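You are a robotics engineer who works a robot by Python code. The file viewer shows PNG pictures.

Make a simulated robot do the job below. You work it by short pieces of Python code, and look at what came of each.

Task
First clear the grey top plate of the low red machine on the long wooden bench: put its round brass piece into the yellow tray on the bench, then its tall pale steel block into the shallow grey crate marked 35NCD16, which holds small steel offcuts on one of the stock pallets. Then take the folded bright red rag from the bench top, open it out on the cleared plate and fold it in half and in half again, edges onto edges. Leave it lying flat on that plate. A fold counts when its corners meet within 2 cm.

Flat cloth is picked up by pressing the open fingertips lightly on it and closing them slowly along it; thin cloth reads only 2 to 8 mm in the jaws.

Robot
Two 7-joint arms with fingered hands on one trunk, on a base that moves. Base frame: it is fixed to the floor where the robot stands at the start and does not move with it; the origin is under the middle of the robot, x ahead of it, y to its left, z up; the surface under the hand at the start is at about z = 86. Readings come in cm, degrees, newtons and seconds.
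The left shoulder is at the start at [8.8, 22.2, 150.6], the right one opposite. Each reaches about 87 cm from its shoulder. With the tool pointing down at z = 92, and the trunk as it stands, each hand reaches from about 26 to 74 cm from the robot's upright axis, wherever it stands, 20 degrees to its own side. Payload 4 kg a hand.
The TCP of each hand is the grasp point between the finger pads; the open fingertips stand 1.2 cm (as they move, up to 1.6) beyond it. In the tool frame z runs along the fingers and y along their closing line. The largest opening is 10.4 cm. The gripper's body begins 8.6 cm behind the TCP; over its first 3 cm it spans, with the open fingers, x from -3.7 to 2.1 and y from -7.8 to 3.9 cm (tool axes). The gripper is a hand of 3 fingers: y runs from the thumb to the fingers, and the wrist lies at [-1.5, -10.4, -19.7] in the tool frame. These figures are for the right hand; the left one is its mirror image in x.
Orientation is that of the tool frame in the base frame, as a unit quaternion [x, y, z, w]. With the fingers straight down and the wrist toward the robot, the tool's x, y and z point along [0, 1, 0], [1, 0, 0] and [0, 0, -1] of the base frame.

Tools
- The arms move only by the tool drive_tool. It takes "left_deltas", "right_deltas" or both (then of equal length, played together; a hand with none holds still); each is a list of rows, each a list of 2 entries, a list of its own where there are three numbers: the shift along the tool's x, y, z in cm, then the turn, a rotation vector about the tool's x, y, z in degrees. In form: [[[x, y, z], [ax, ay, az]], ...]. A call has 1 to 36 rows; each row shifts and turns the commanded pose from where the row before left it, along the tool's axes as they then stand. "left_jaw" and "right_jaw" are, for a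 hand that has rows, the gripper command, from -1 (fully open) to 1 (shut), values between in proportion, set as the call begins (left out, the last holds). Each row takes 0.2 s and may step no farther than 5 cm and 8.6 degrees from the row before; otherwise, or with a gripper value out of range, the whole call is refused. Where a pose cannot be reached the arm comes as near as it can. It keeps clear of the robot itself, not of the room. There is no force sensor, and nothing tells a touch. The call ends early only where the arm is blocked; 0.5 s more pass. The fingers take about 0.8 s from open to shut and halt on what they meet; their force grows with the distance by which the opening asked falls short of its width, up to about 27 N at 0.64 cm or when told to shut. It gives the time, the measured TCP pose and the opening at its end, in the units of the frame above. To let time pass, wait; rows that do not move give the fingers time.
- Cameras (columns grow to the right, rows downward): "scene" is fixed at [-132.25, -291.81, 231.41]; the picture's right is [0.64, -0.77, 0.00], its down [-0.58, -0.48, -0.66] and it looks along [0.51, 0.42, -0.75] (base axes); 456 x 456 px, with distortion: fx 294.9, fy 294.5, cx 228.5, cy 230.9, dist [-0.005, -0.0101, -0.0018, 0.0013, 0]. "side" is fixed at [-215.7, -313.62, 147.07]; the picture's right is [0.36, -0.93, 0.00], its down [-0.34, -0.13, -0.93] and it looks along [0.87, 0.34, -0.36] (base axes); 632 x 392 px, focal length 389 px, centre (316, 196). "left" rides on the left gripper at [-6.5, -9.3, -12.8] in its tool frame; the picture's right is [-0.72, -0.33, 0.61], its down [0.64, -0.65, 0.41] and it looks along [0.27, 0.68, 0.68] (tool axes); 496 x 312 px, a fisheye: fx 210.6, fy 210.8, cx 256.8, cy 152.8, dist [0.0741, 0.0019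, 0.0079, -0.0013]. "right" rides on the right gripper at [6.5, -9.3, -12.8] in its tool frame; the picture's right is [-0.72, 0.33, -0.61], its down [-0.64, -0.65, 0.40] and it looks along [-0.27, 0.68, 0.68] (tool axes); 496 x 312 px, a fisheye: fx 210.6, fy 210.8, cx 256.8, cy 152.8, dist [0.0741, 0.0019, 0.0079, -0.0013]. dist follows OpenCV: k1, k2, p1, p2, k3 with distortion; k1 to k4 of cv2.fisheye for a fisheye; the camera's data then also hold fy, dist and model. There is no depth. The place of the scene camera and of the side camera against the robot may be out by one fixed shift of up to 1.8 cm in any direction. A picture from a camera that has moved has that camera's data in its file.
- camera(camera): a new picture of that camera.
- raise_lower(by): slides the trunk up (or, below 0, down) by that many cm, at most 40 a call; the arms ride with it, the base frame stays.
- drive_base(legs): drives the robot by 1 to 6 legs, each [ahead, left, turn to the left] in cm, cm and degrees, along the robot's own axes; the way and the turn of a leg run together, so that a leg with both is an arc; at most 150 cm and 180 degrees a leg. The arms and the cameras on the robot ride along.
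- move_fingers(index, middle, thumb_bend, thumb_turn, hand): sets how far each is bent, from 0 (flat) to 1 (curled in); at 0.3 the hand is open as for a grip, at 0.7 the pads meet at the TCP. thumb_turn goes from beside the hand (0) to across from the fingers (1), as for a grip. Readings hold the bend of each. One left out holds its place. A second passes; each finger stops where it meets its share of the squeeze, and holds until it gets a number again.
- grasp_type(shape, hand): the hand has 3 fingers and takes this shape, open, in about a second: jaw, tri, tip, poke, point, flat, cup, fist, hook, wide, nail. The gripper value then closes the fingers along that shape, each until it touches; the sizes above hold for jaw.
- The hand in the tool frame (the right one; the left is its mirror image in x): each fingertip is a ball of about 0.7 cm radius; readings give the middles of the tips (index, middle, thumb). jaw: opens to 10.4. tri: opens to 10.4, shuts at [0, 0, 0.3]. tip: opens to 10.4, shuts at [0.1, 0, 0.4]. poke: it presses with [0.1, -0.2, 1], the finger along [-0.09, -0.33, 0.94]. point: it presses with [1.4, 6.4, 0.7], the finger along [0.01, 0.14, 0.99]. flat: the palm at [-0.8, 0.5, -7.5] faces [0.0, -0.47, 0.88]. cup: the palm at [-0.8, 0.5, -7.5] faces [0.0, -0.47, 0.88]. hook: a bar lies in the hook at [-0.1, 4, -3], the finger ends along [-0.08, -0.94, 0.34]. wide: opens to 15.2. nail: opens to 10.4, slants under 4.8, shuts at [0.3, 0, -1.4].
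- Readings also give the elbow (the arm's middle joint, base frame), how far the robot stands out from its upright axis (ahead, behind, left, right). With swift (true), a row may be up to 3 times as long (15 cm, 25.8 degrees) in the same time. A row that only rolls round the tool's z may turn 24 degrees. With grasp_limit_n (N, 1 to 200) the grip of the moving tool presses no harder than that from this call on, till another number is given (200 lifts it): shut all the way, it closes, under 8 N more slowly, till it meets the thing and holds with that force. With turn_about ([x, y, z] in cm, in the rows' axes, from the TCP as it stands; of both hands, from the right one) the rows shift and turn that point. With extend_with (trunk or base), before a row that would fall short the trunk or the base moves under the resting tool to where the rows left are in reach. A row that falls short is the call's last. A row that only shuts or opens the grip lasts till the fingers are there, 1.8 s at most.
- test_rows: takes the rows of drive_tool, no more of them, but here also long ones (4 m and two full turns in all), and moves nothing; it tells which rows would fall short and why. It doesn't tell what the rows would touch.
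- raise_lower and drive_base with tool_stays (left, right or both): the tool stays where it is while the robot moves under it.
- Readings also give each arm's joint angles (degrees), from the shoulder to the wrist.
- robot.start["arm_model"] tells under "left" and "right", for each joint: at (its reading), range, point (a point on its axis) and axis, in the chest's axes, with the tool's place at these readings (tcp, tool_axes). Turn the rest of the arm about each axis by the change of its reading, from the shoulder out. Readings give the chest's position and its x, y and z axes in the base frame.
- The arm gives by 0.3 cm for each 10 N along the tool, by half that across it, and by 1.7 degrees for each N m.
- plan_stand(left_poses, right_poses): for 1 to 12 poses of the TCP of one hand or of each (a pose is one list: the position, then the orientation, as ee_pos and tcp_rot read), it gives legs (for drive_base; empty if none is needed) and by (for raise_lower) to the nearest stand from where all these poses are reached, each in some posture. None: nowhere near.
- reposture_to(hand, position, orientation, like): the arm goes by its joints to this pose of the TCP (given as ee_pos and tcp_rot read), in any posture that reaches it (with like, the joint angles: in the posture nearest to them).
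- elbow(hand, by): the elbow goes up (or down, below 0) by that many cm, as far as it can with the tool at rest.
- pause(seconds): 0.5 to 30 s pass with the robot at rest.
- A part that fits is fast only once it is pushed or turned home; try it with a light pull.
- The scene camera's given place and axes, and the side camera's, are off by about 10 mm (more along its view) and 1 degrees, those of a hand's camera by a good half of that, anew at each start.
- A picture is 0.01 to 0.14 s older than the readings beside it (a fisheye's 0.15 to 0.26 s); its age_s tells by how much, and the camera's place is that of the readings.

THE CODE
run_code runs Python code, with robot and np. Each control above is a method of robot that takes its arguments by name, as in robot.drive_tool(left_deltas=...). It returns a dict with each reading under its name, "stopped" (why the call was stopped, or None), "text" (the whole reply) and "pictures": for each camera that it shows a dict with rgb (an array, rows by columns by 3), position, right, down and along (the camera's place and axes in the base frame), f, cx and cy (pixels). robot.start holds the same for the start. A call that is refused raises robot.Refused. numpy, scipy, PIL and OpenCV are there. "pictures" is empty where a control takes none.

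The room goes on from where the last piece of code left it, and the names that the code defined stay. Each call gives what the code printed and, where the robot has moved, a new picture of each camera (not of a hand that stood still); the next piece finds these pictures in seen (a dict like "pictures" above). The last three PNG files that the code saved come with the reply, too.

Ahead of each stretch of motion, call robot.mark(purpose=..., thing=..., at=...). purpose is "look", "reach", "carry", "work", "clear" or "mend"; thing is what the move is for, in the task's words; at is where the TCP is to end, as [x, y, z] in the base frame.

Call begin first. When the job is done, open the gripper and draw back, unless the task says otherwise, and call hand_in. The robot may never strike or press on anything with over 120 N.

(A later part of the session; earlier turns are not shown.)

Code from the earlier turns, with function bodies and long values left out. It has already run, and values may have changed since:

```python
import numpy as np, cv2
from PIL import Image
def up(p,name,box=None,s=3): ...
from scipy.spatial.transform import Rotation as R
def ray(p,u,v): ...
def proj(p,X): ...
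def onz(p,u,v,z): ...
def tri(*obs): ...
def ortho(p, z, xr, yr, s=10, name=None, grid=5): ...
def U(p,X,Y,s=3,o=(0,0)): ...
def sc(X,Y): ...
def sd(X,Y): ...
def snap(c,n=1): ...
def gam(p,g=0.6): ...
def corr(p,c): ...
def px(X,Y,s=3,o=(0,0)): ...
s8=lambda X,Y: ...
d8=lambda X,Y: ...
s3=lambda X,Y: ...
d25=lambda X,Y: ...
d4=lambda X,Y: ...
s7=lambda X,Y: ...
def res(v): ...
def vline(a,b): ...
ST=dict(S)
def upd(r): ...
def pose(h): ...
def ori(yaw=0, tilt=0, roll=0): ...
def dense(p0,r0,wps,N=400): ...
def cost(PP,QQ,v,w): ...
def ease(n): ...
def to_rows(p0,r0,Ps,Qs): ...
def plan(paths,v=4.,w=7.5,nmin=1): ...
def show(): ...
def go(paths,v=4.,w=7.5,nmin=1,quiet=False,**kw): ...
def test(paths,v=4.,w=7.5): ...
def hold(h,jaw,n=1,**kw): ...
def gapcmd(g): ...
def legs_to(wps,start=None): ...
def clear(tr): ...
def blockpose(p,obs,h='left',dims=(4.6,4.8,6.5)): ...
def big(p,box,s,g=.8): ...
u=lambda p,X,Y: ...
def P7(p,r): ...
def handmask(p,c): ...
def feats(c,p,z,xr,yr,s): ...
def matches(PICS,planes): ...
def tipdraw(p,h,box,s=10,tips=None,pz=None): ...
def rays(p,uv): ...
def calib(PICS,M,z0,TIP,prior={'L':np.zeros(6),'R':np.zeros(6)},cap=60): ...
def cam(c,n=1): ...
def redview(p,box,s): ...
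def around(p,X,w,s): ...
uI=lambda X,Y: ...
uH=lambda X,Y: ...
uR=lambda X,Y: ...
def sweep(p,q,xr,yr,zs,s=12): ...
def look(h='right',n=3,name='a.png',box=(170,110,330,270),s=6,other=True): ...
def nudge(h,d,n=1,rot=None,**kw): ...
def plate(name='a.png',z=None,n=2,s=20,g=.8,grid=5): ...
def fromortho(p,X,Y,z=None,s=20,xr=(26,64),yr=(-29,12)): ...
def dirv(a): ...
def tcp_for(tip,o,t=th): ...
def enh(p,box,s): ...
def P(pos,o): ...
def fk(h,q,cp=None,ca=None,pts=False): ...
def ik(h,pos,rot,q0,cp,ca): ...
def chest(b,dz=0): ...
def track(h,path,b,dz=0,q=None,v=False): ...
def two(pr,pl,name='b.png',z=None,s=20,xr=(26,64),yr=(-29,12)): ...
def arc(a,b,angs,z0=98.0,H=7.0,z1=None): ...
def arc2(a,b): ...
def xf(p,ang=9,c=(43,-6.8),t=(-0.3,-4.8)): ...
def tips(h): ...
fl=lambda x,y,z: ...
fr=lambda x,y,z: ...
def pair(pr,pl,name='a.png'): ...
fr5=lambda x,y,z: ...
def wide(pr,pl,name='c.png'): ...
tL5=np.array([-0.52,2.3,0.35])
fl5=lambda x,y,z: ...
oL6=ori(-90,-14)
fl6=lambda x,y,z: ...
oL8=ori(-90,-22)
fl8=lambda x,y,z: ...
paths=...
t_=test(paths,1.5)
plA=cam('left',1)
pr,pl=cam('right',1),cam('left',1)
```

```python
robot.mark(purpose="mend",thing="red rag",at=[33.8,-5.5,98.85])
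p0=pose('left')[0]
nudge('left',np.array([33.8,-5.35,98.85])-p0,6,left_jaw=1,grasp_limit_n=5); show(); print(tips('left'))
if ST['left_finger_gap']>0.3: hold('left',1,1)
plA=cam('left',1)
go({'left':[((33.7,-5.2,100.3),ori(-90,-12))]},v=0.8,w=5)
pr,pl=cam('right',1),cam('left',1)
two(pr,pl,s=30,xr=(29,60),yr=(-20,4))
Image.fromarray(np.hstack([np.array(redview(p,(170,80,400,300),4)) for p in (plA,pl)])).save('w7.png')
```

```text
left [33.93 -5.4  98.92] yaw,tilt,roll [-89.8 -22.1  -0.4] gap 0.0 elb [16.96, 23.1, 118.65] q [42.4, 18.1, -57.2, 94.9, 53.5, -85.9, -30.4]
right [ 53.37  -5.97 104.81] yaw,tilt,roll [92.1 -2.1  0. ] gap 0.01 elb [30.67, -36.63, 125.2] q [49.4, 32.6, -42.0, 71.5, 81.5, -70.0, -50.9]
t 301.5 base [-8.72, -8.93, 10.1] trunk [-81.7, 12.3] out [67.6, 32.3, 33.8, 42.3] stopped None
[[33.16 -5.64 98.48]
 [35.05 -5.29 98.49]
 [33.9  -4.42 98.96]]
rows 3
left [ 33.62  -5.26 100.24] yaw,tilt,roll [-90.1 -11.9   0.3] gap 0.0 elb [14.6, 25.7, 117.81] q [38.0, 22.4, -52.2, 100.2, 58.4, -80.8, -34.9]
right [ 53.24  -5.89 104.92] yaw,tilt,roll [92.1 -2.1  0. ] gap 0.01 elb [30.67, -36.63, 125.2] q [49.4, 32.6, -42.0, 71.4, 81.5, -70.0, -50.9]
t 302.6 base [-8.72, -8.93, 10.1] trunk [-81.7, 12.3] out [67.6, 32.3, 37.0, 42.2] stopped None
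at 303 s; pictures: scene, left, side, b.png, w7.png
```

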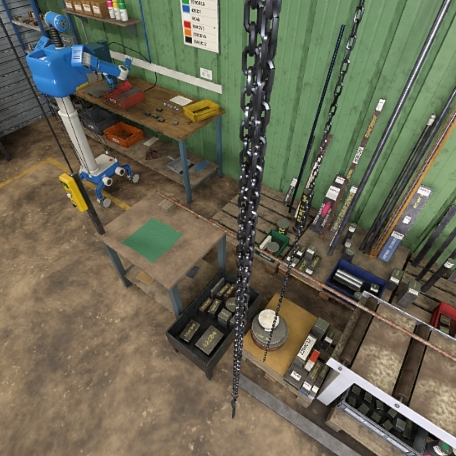

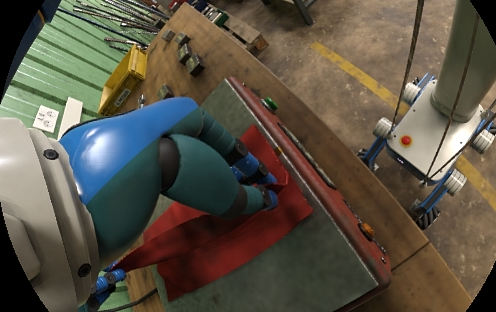

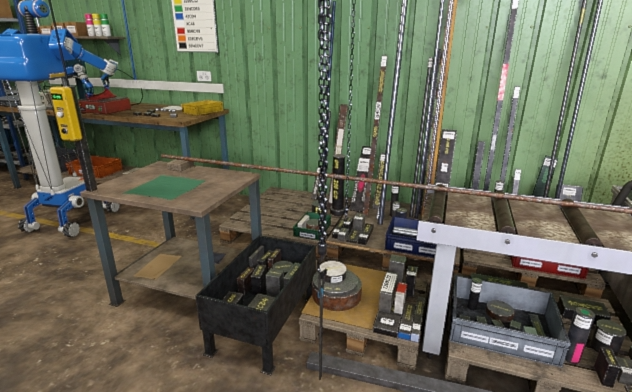

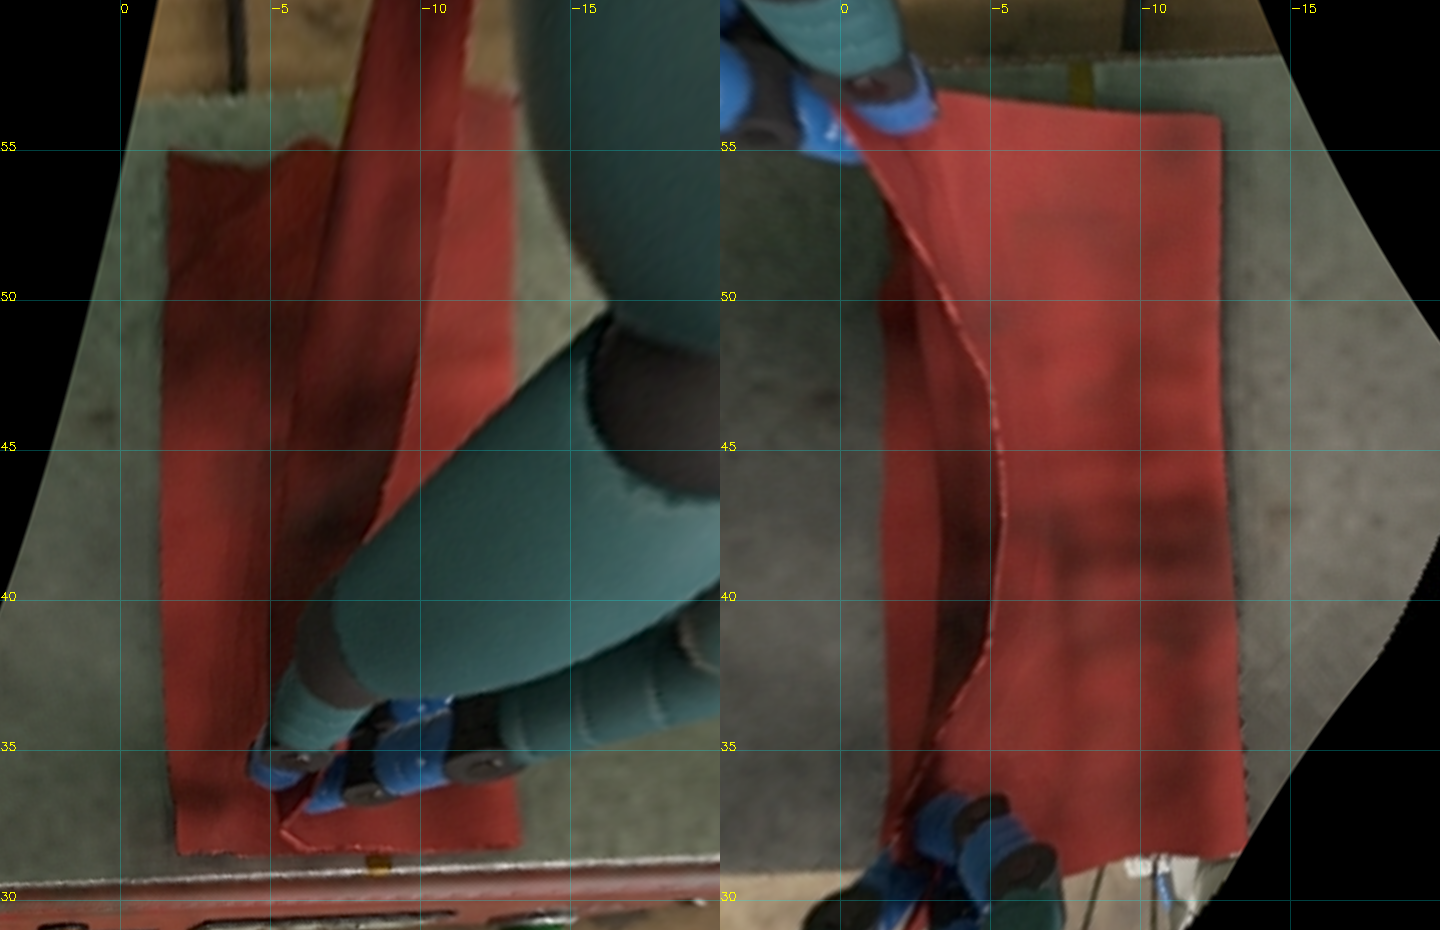

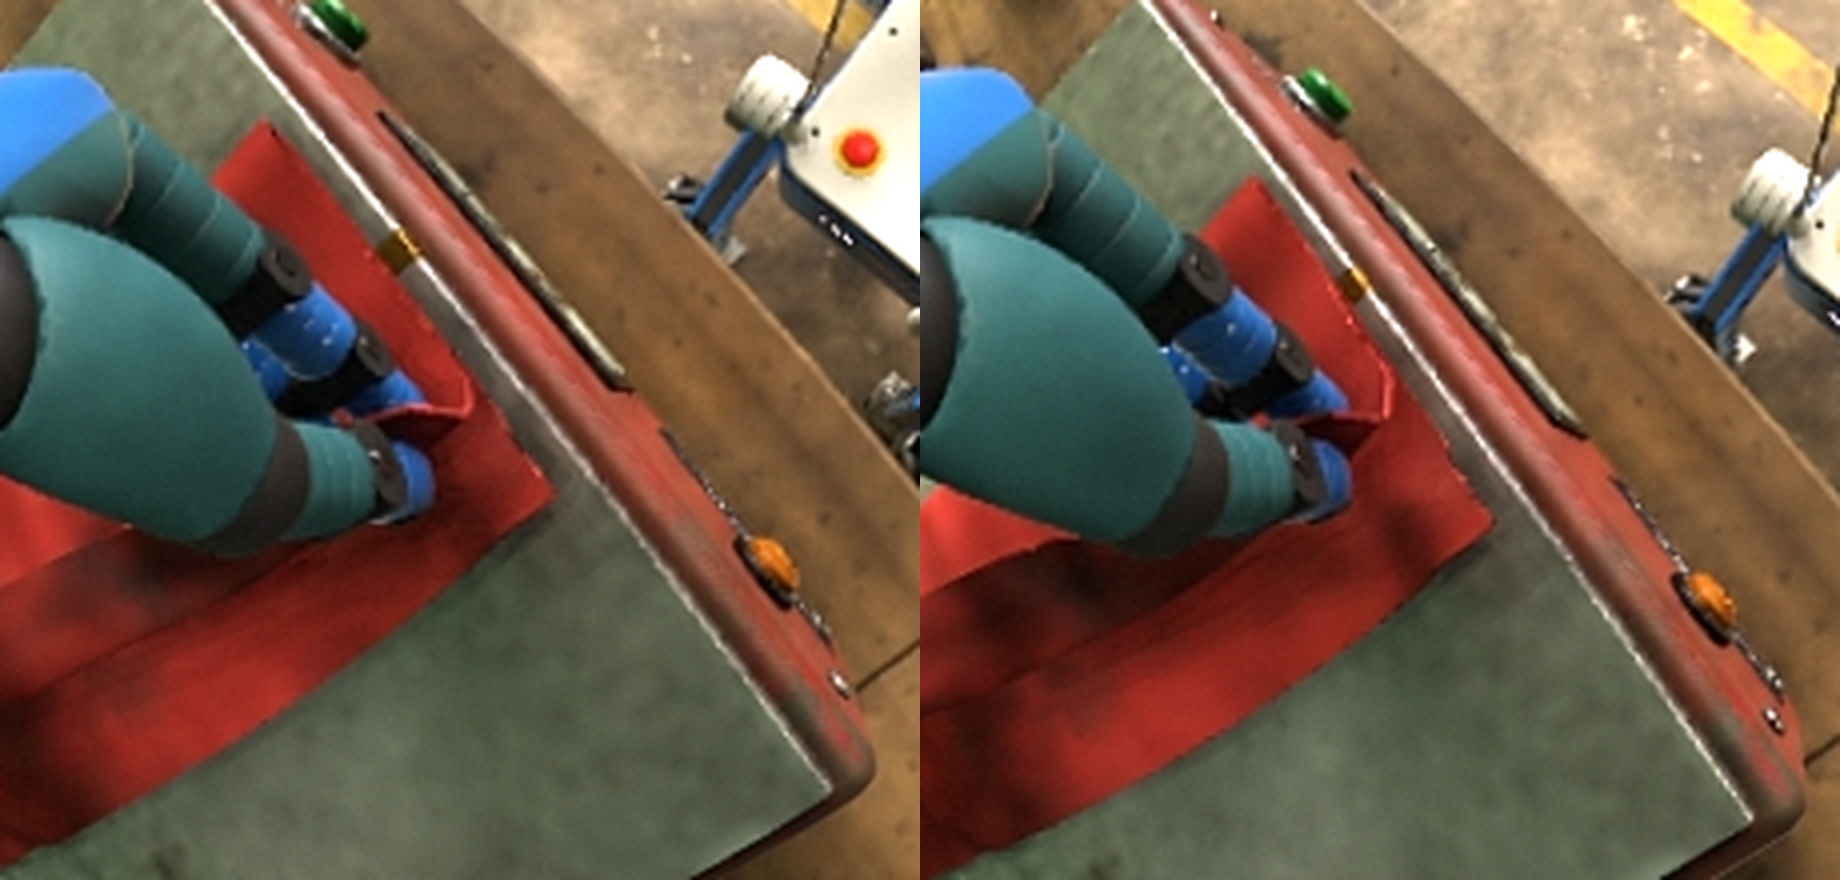

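```python
paths={'left':[((33.4,-5.0,102.6),ori(-88,8))],'right':[((54.05,-4.7,102.6),ori(90,-16))]}
t_=test(paths,1.0,5)
if 'every row' in t_['text']:
    robot.mark(purpose="work",thing="red rag",at=[54.05,-4.7,102.6])
    go(paths,v=1.0,w=5)
    pr,pl=cam('right',1),cam('left',1)
    two(pr,pl,s=30,xr=(29,60),yr=(-20,4)); wide(pr,pl,'w8.png')
    print(fk('left',ST['left_joint angles'],pts=True)[2].round(1))
```

```text
every row is in reach
left fingertips at the last pose, as now bent (base frame): [[32.7, -5.4, 102.4], [34.6, -5.0, 102.3], [33.4, -4.1, 102.2]]
right fingertips at the last pose, as now bent (base frame): [[53.6, -4.5, 101.9], [55.3, -5.0, 102.2], [54.2, -5.5, 102.4]]
rows 5
left [ 33.48  -5.16 102.56] yaw,tilt,roll [-88.1   8.1  -0.1] gap 0.0 elb [10.15, 28.43, 115.75] q [28.7, 26.8, -42.1, 103.4, 72.0, -70.8, -46.3]
right [ 54.13  -4.71 102.58] yaw,tilt,roll [ 89.7 -16.   -0. ] gap 0.01 elb [32.35, -31.98, 126.62] q [56.6, 26.3, -49.9, 62.8, 72.4, -73.3, -43.2]
t 304.9 base [-8.72, -8.93, 10.1] trunk [-81.7, 12.3] out [69.1, 32.3, 41.1, 37.7] stopped None
[[ -4.7   7.5 140.1]
 [ -5.   14.5 140.4]
 [ -1.2  19.2 132.9]
 [ 10.   28.5 115.6]
 [ 19.   22.7 115.8]
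 [ 34.3   8.1 120.8]
 [ 34.5   4.2 116.9]]
at 305 s; pictures: scene, right, left, side, b.png
```

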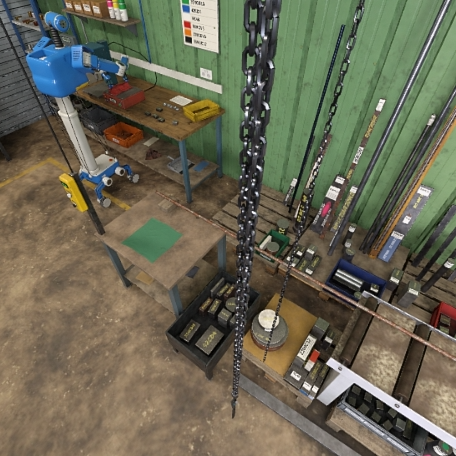

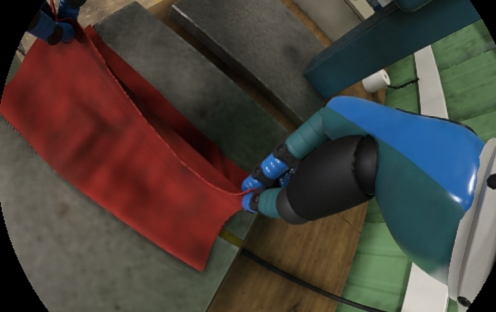

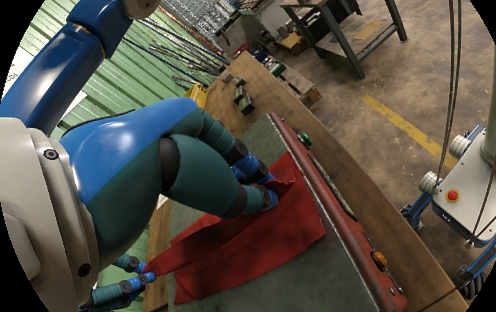

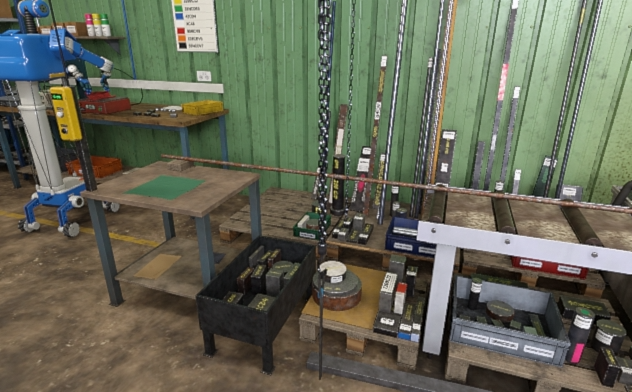

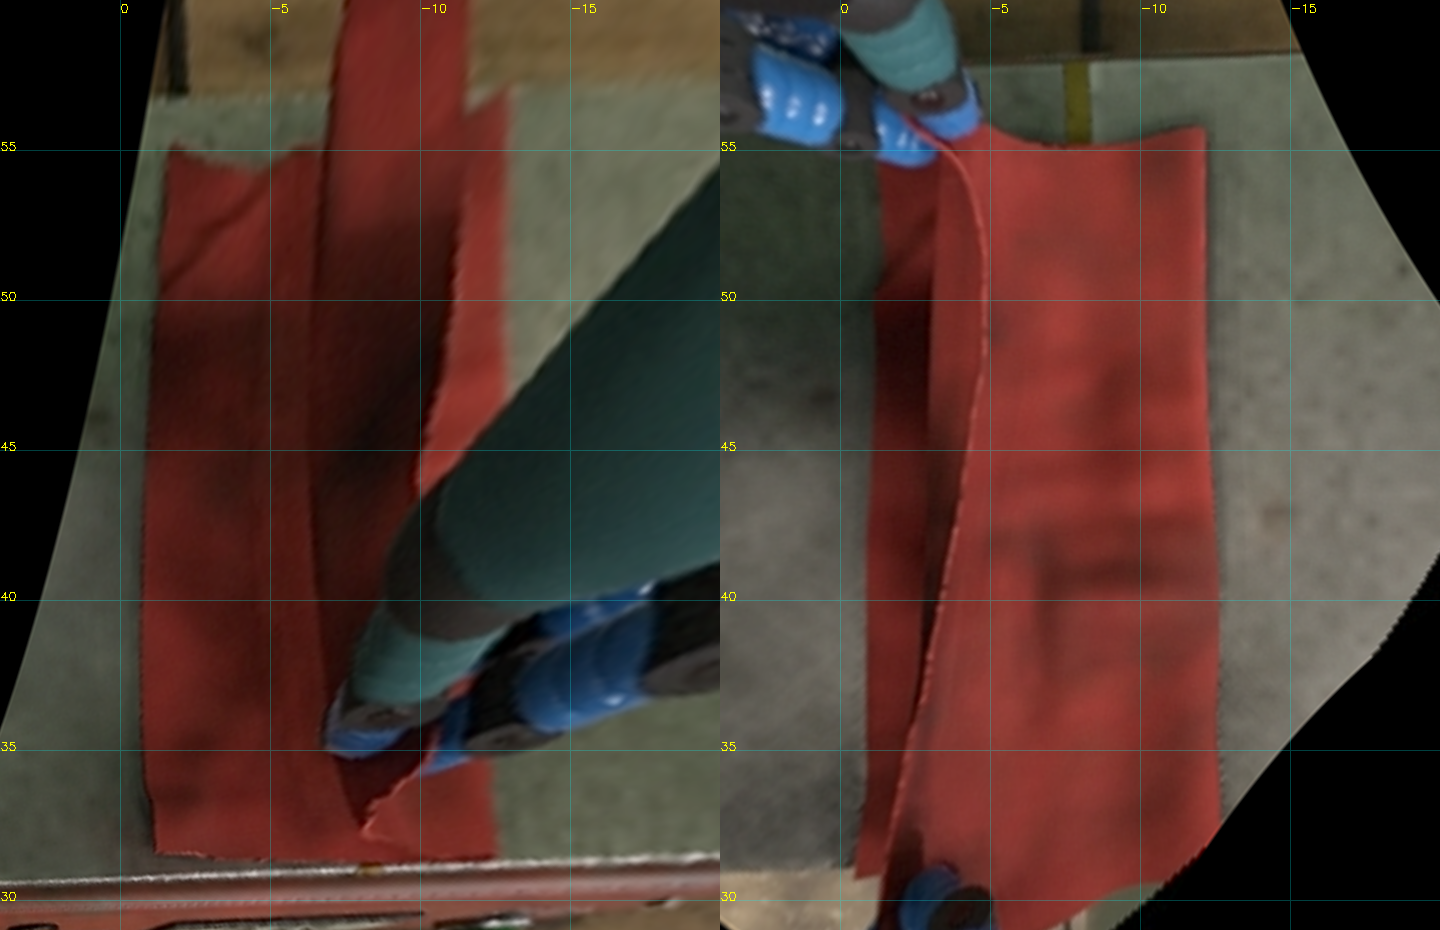

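```python
paths={'left':[((33.5,-4.5,100.8),ori(-88,14)),((33.5,-3.7,99.0),ori(-88,18))],'right':[((54.1,-4.1,101.0),ori(90,-22)),((54.1,-3.4,99.5),ori(90,-26))]}
t_=test(paths,1.0,5)
if 'every row' in t_['text']:
    robot.mark(purpose="work",thing="red rag",at=[54.1,-3.4,99.5])
    go(paths,v=1.0,w=5)
    pr,pl=cam('right',1),cam('left',1)
    two(pr,pl,s=30,xr=(29,60),yr=(-20,4))
    print(fk('left',ST['left_joint angles'],pts=True)[2].round(1)); print(tips('left'),tips('right'),pl['position'],pr['position'])
```

```text
every row is in reach
left fingertips at the last pose, as now bent (base frame): [[32.7, -3.9, 98.9], [34.6, -3.6, 98.8], [33.4, -2.8, 98.5]]
right fingertips at the last pose, as now bent (base frame): [[53.6, -3.3, 98.8], [55.3, -3.7, 99.2], [54.2, -4.2, 99.5]]
rows 5
left [33.44 -3.69 99.05] yaw,tilt,roll [-87.7  17.5  -0. ] gap 0.0 elb [6.36, 28.61, 114.16] q [21.8, 27.2, -38.6, 97.3, 81.2, -65.3, -62.1]
right [54.28 -3.46 99.26] yaw,tilt,roll [ 90.1 -25.8  -0.1] gap 0.01 elb [32.17, -26.26, 127.18] q [61.3, 17.7, -55.4, 49.4, 67.6, -74.4, -43.5]
t 306.4 base [-8.72, -8.93, 10.1] trunk [-81.7, 12.3] out [70.0, 32.3, 42.4, 32.0] stopped None
[[ -4.7   7.5 140.1]
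 [ -5.2  14.5 140.3]
 [ -2.5  19.2 132.4]
 [  6.4  28.8 113.9]
 [ 16.   24.4 112.5]
 [ 34.   12.3 114.8]
 [ 34.2   7.9 111.6]]
[[32.85 -4.12 98.86]
 [34.58 -3.74 98.74]
 [33.38 -2.91 98.46]] [[53.64 -3.3  98.66]
 [55.33 -3.69 98.99]
 [54.26 -4.24 99.24]] [ 26.44   9.24 108.38] [ 47.85  -6.4  114.38]
at 306 s; pictures: scene, right, left, side, b.png
```

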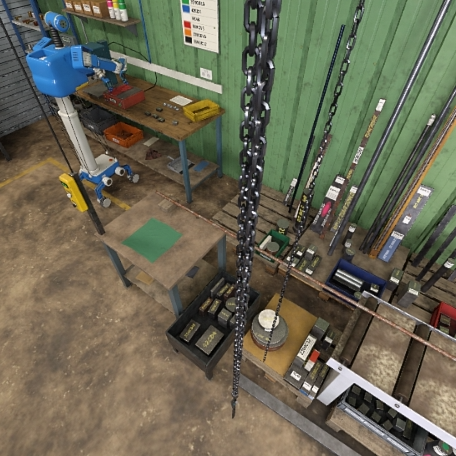

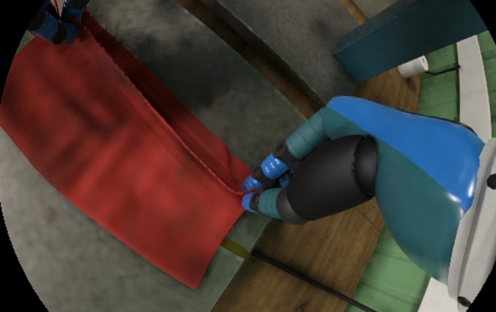

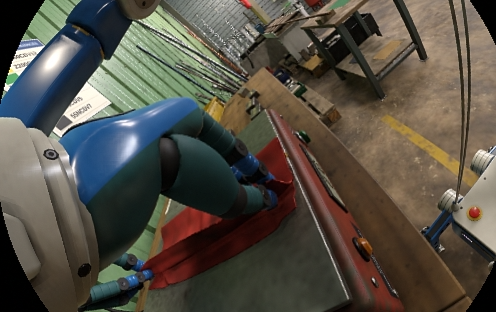

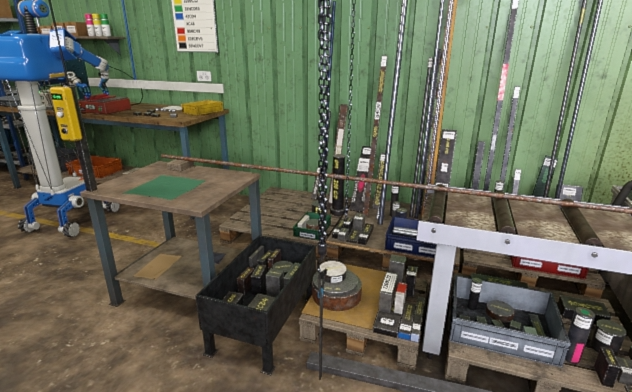

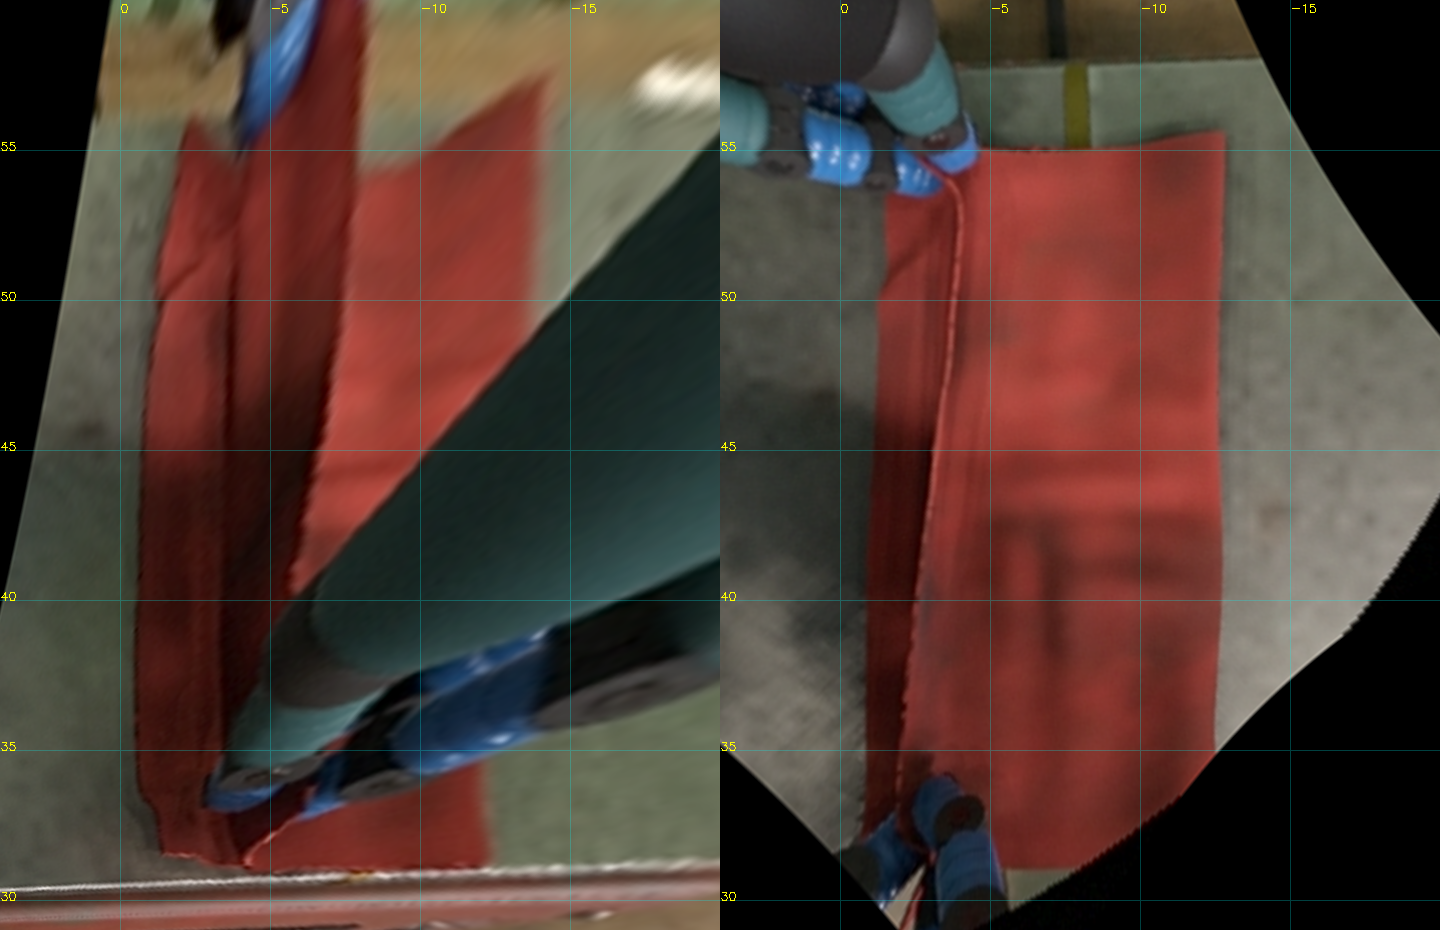

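```python
tLi=np.array([-0.52,1.55,0.35]); tRi=np.array([0,-1.55,0.33])
Lw=lambda x,y,z,t: (tcp_for((x,y,z),ori(-89,t),tLi),ori(-89,t))
Rw=lambda x,y,z,t: (tcp_for((x,y,z),ori(90,t),tRi),ori(90,t))
paths={'left':[Lw(33.4,-4.0,99.1,12),Lw(35.8,-3.5,99.0,3),Lw(36.8,-2.7,98.7,-5),Lw(36.8,-1.9,98.25,-10)],
       'right':[Rw(53.7,-4.4,99.4,-19),Rw(50.8,-4.1,99.1,-8),Rw(49.6,-3.2,98.8,3),Rw(49.6,-2.4,98.3,10)]}
t_=test(paths,1.3,6)
if 'every row' in t_['text']:
    robot.mark(purpose="work",thing="red rag",at=paths['right'][-1][0].tolist())
    go(paths,v=1.3,w=6,left_jaw=gapcmd(1.6),right_jaw=gapcmd(1.6))
    pr,pl=cam('right',1),cam('left',1)
    two(pr,pl,s=30,xr=(29,60),yr=(-20,4))
    print(tips('left'),tips('right'),pl['position'],pr['position'])
```

```text
every row is in reach
left fingertips at the last pose, as now bent (base frame): [[36.6, -0.5, 98.5], [38.5, -0.2, 98.6], [37.3, 0.7, 98.7]]
right fingertips at the last pose, as now bent (base frame): [[48.9, -0.4, 98.6], [50.6, -1.0, 98.7], [49.5, -1.6, 98.6]]
rows 8
left [37.36 -0.49 98.95] yaw,tilt,roll [-89.1  -9.6  -0. ] gap 1.59 elb [14.56, 27.66, 118.32] q [37.9, 26.3, -48.4, 93.2, 64.8, -77.1, -44.9]
right [49.48 -0.98 98.96] yaw,tilt,roll [90.1  9.6 -0.1] gap 1.56 elb [26.87, -35.93, 119.77] q [40.1, 28.0, -41.7, 72.7, 83.8, -57.0, -56.1]
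t 308.4 base [-8.72, -8.93, 10.1] trunk [-81.7, 12.3] out [63.8, 32.3, 39.8, 41.2] stopped None
[[36.79 -1.88 98.25]
 [38.52 -1.9  98.34]
 [37.39  1.1  98.96]] [[48.95  0.54 98.82]
 [50.58  0.57 98.83]
 [49.49 -2.6  98.4 ]] [ 30.83   6.83 113.17] [ 43.1  -12.2  109.63]
at 308 s; pictures: scene, right, left, side, b.png
```

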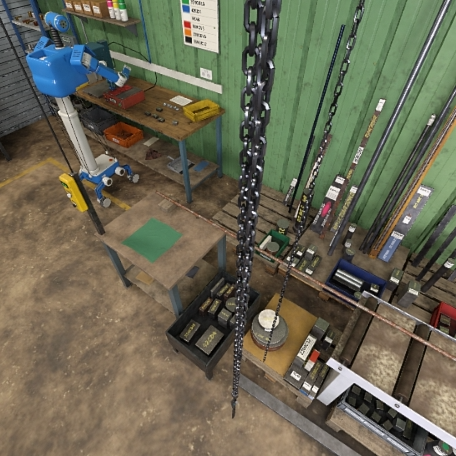

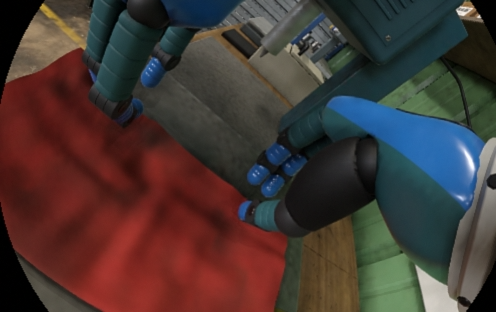

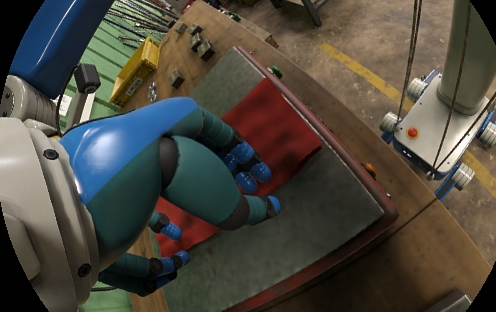

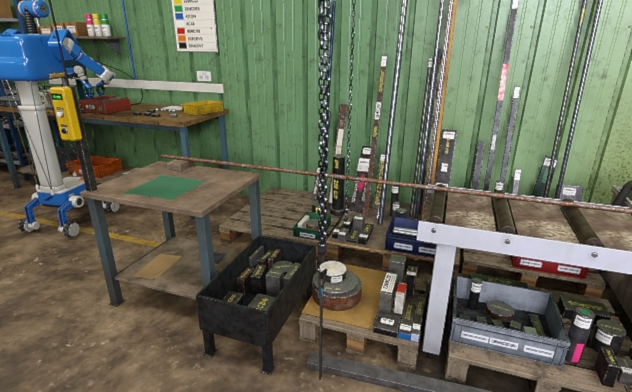

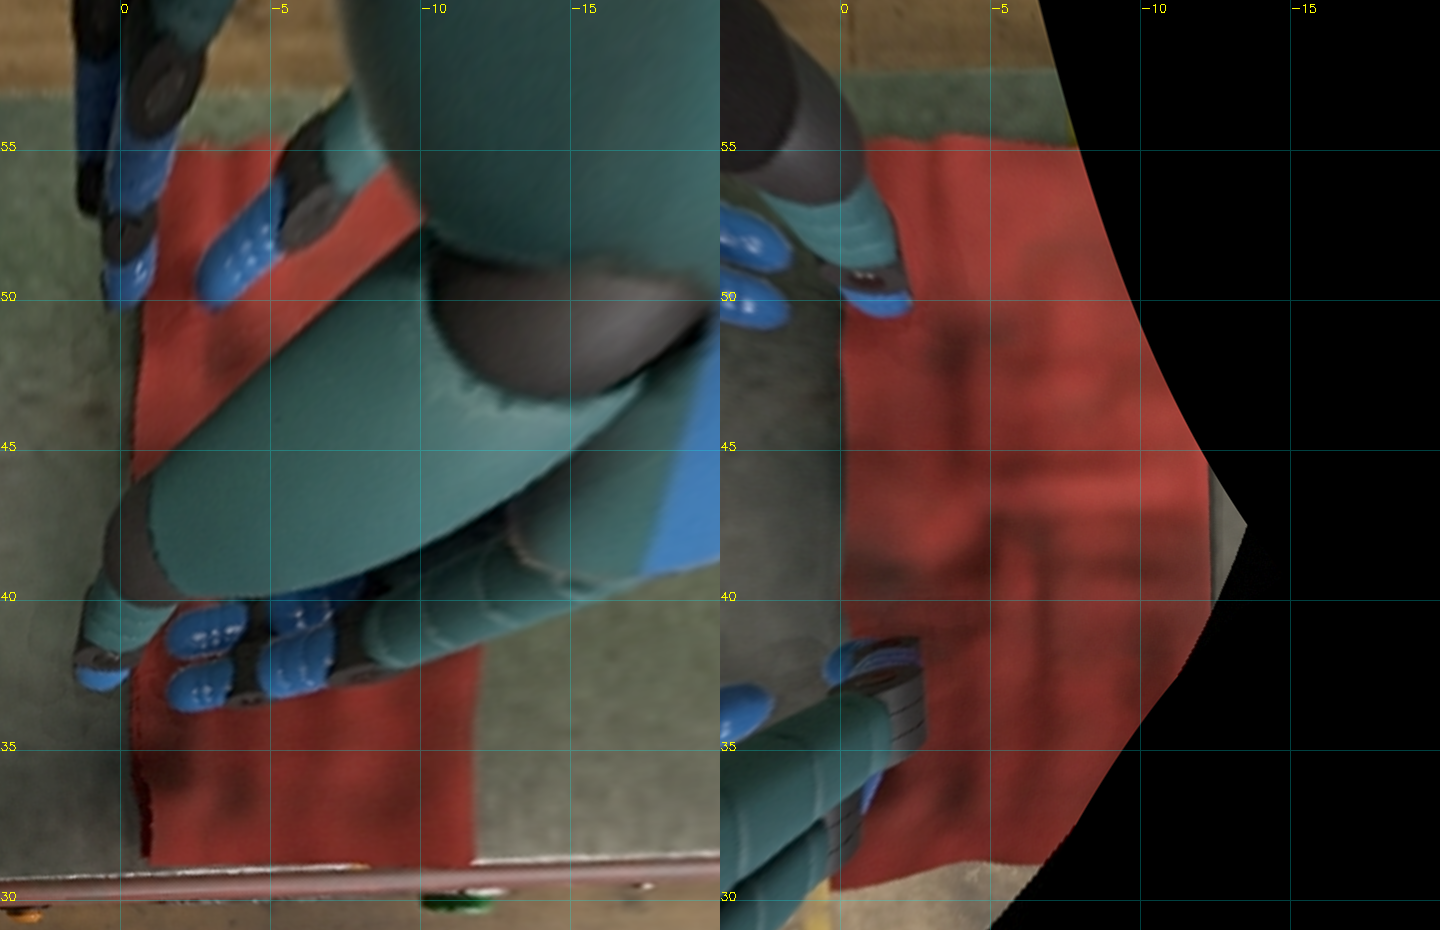

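```python
pL=pose('left')[0]; pR=pose('right')[0]
paths={'left':[(pL+[0,0,2.0],ori(-89,-8)),((37,-2.0,103),ori(-80,-5))],'right':[(pR+[0,0,2.2],ori(90,8)),((48,-12,106),ori(60,5))]}
t_=test(paths,3,7)
if 'every row' in t_['text']:
    robot.mark(purpose="clear",thing="red rag",at=[48,-12,106])
    go(paths,v=3,w=7)
    pr,pl=cam('right',3),cam('left',3)
    two(pr,pl,s=30,xr=(28,60),yr=(-18,5)); print(pl['position'],pr['position'])
    Image.fromarray(np.hstack([np.array(redview(pl,(130,70,400,312),3)),np.array(redview(pr,(0,40,300,282),3))])).save('w9.png')
```

```text
every row is in reach
left fingertips at the last pose, as now bent (base frame): [[36.6, -3.3, 102.5], [38.3, -3.0, 102.5], [36.7, -0.2, 102.8]]
right fingertips at the last pose, as now bent (base frame): [[48.3, -10.3, 105.8], [49.7, -11.2, 105.8], [47.2, -13.3, 105.6]]
rows 7
left [ 36.94  -1.82 103.12] yaw,tilt,roll [-80.2  -5.2  -0.1] gap 1.59 elb [13.2, 28.51, 118.15] q [36.1, 27.5, -44.4, 100.8, 63.7, -76.7, -33.6]
right [ 48.05 -11.89 106.06] yaw,tilt,roll [60.   5.2  0.6] gap 1.56 elb [22.34, -47.82, 122.19] q [29.2, 48.1, -35.7, 105.6, 61.3, -55.5, -6.7]
t 310.8 base [-8.72, -8.93, 10.1] trunk [-81.7, 12.3] out [60.4, 32.4, 40.5, 51.8] stopped None
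[ 29.17   5.57 116.53] [ 37.43 -17.64 117.56]
at 311 s; pictures: scene, right, left, side, b.png, w9.png
```

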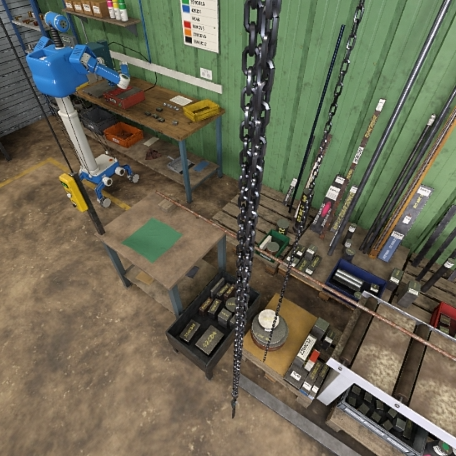

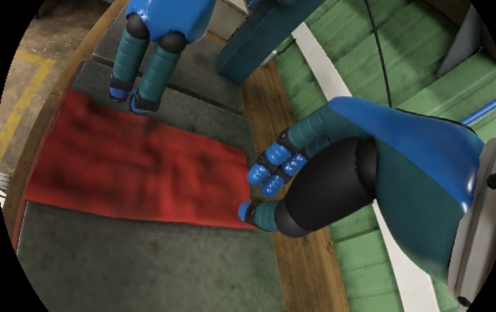

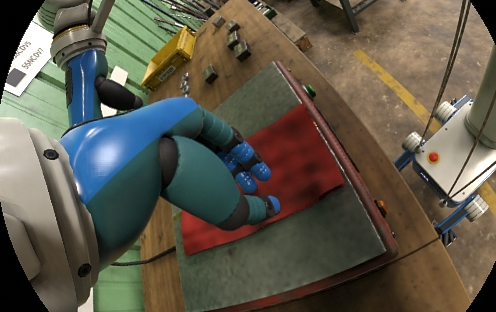

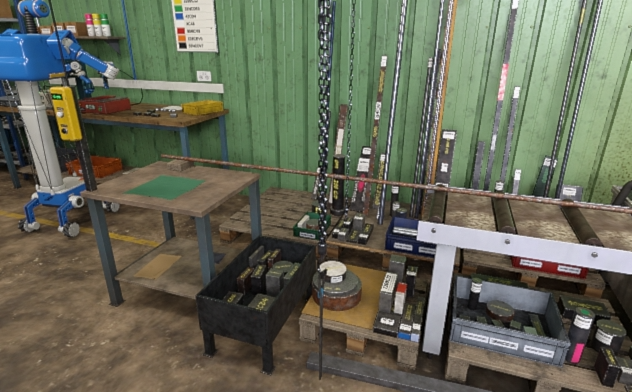

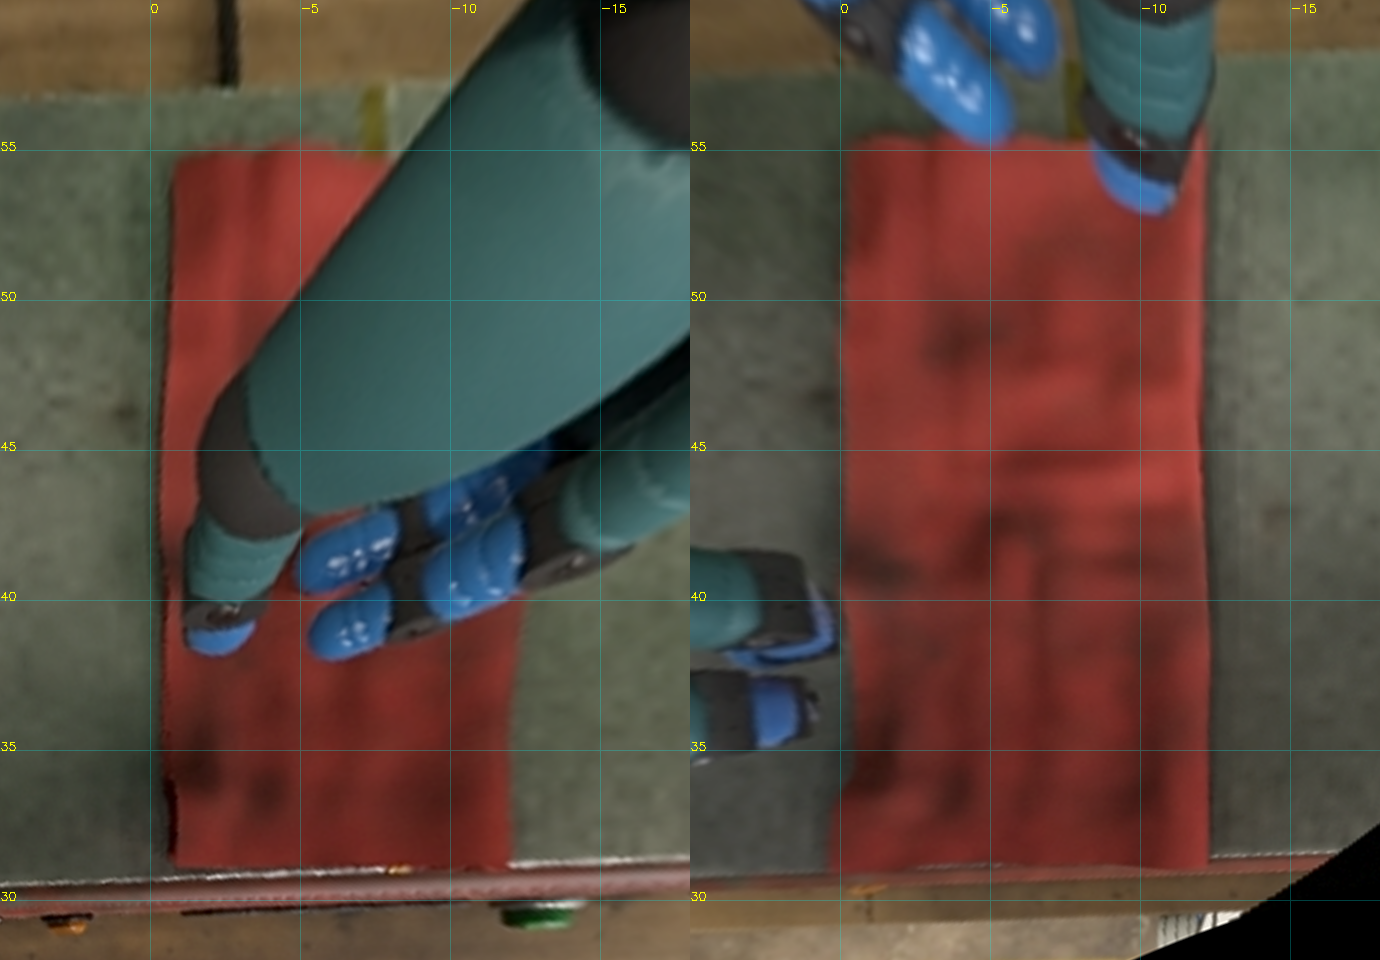

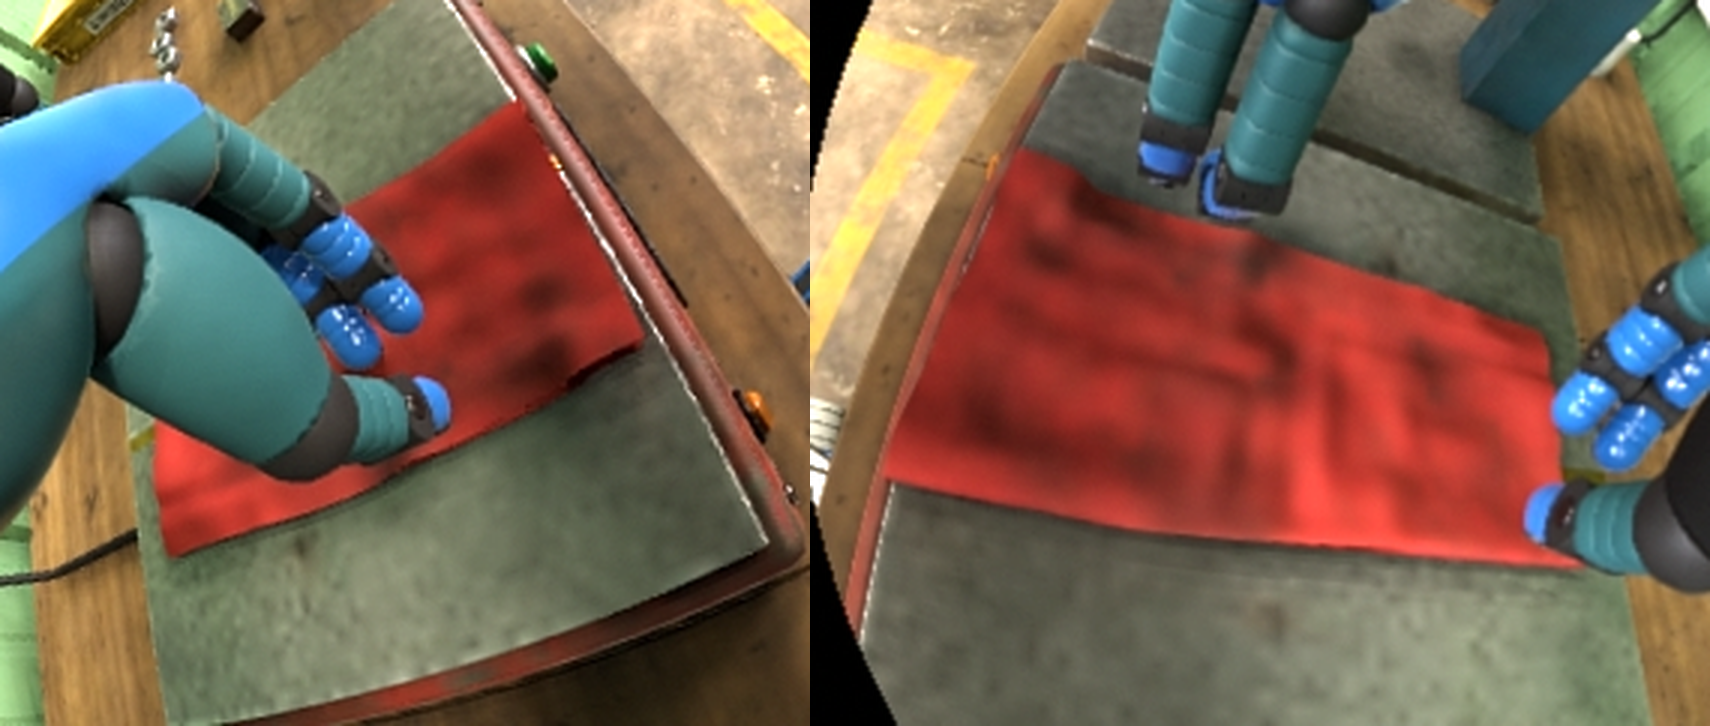

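```python
def oF(t,psi=20): return ori(0,t)*R.from_euler('y',psi,degrees=True)
print(oF(55).as_matrix().round(2))
def chk(h,path,q=None):
    return track(h,path,ST['robot x, y, heading'],0,q,True)
pathR=[((38,-17,107),ori(40,20)),((27,-13,103),oF(45)),((25,-6.3,97),oF(55)),((29.3,-6.3,97.4),oF(55)),((33,-6.3,104.5),oF(35)),((40,-6.3,108),oF(10)),((47,-6.3,105),oF(-15)),((50.5,-6.3,99.6),oF(-35))]
chk('right',pathR)
t_=test({'right':pathR[:4]},5,8.5)
a=plan({'right':pathR},12,25); r=robot.test_rows(**{k:x[:36] for k,x in a.items()}); print(r['text'])
chk('left',[((37,-6.3,98),ori(-80)),((34,-7.6,98),ori(-80)),((28,11,109),ori(-45))])
```

```text
[[-0.28  0.57  0.77]
 [ 0.94 -0.    0.34]
 [ 0.2   0.82 -0.54]]
right [ 38 -17 107] 0.01 [ -9.  40. -16. 134.  30. -50.   7.] elb [  3. -50. 115.] wr [ 26. -29. 122.]
right [ 27 -13 103] 0.02 [-20.  42. -57. 128. -84. -53. 110.] elb [ -4. -50. 116.] wr [  7. -21. 108.]
right [25.  -6.3 97. ] 0.0 [ -13.   28.  -67.  103. -105.  -64.  123.] elb [ -2. -43. 111.] wr [  4. -14.  99.]
right [29.3 -6.3 97.4] 0.0 [ -10.   28.  -64.  103. -100.  -60.  122.] elb [ -0. -43. 111.] wr [  9. -14.  99.]
right [ 33.   -6.3 104.5] 0.01 [  0.  35. -61. 128. -53. -64.  92.] elb [  6. -46. 113.] wr [ 14. -14. 113.]
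right [ 40.   -6.3 108. ] 0.01 [ 18.  36. -45. 129.   1. -78.  78.] elb [ 17. -44. 115.] wr [ 27. -14. 124.]
right [ 47.   -6.3 105. ] 0.0 [ 30.  31. -33. 104.  34. -81.  66.] elb [ 23. -40. 117.] wr [ 42. -14. 125.]
right [50.5 -6.3 99.6] 0.0 [ 39.  23. -30.  72.  48. -83.  52.] elb [ 27. -34. 119.] wr [ 52. -14. 120.]
right hand would fall short: row 9, 10 (row 9: the arm would meet the robot's body; short by 2.1 cm and 3.0 degrees; another posture of the arm reaches the last pose; with extend_with the robot looks for a place from which the rows are in reach)
right fingertips at the last pose, as now bent (base frame): [[30.3, -5.7, 98.4], [30.8, -7.3, 98.1], [28.6, -6.3, 95.8]]
right hand would fall short: row 4, 5, 7, 8, 9 (row 4: the arm would meet the robot's body; short by 7.1 cm and 8.0 degrees; another posture of the arm reaches the last pose; with extend_with the robot looks for a place from which the rows are in reach)
right fingertips at the last pose, as now bent (base frame): [[51.6, -5.7, 98.6], [51.3, -7.3, 98.1], [49.0, -6.3, 100.3]]
left [37.  -6.3 98. ] 0.0 [ 33.  21. -47.  93.  61. -67. -38.] elb [ 13.  25. 116.] wr [ 37.   4. 118.]
left [34.  -7.6 98. ] 0.0 [ 30.  22. -49.  99.  57. -68. -34.] elb [ 11.  26. 115.] wr [ 34.   3. 118.]
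left [ 28  11 109] 0.0 [  7.  41. -18. 135.  53. -80.  -7.] elb [ -3.  35. 116.] wr [ 22.  19. 129.]
at 311 s; pictures: scene, side
```

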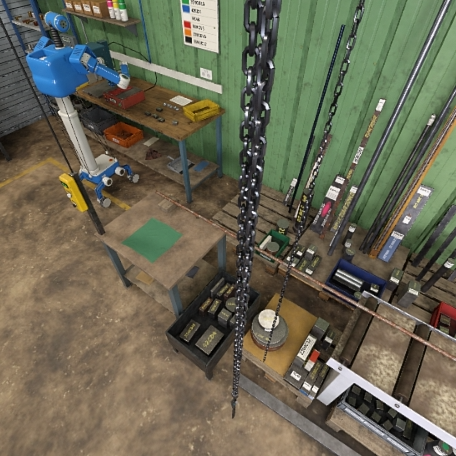

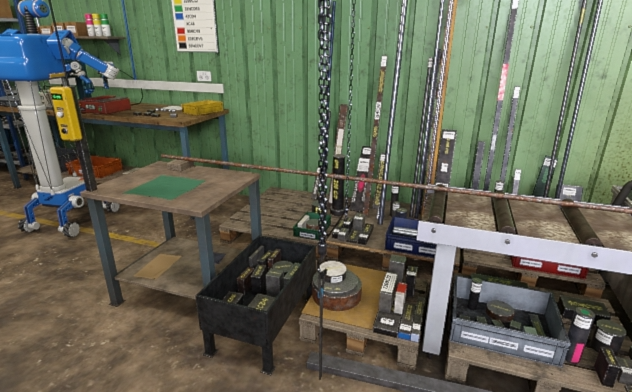

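```python
PSI=30
oF=lambda t,psi=PSI: ori(0,t)*R.from_euler('y',psi,degrees=True)
pathR=[((38,-17,107),ori(40,20)),((29,-13,104),oF(42)),((26.3,-7.5,98),oF(54)),((26.8,-6.3,97.0),oF(55)),((29.3,-6.3,97.4),oF(55)),((33,-6.3,104.5),oF(35)),((40,-6.3,108),oF(10)),((47,-6.3,105),oF(-15)),((50.5,-6.3,99.6),oF(-35))]
pathL=[((28,11,109),ori(-45))]*len(pathR)
a=plan({'right':pathR},8,18); b=plan({'left':pathL[:1]},12,25)
n=len(a['right_deltas']); Lr=b['left_deltas']+[[[0,0,0],[0,0,0]]]*(n-len(b['left_deltas']))
r=robot.test_rows(right_deltas=a['right_deltas'][:36],left_deltas=Lr[:36]); print(n,r['text'])
_=chk('right',pathR)
```

```text
12 every row is in reach
left fingertips at the last pose, as now bent (base frame): [[28.6, 9.6, 108.4], [29.8, 10.8, 108.4], [26.8, 12.2, 108.5]]
right fingertips at the last pose, as now bent (base frame): [[51.7, -5.7, 98.7], [51.2, -7.2, 98.0], [49.0, -6.3, 100.3]]
right [ 38 -17 107] 0.01 [ -9.  40. -16. 134.  30. -50.   7.] elb [  3. -50. 115.] wr [ 26. -29. 122.]
right [ 29 -13 104] 0.01 [-44.  12. -23. 128.  21.   0.  -2.] elb [-18. -37. 116.] wr [ 10. -24. 109.]
right [26.3 -7.5 98. ] 0.0 [-38.  10. -32. 106.  14.  29.  -4.] elb [-16. -35. 114.] wr [  7. -19.  99.]
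right [26.8 -6.3 97. ] 0.0 [-36.   8. -33. 102.  13.  31.  -5.] elb [-15. -34. 113.] wr [  7. -17.  98.]
right [29.3 -6.3 97.4] 0.0 [-33.   7. -31. 102.  14.  28.  -5.] elb [-14. -34. 112.] wr [ 10. -17.  98.]
right [ 33.   -6.3 104.5] 0.01 [-37.  -5. -25. 126.  10. -18.  -1.] elb [-15. -27. 113.] wr [ 15. -17. 112.]
right [ 40.   -6.3 108. ] 0.01 [-12. -18. -10. 128.   1. -67.  12.] elb [ -3. -20. 110.] wr [ 27. -17. 122.]
right [ 47.   -6.3 105. ] 0.0 [ 16. -13.   7. 105.   6. -90.  24.] elb [ 12. -21. 111.] wr [ 41. -17. 123.]
right [50.5 -6.3 99.6] 0.0 [ 32.  -7.  15.  76.  11. -95.  28.] elb [ 20. -22. 114.] wr [ 51. -17. 119.]
at 311 s; pictures: scene, side
```

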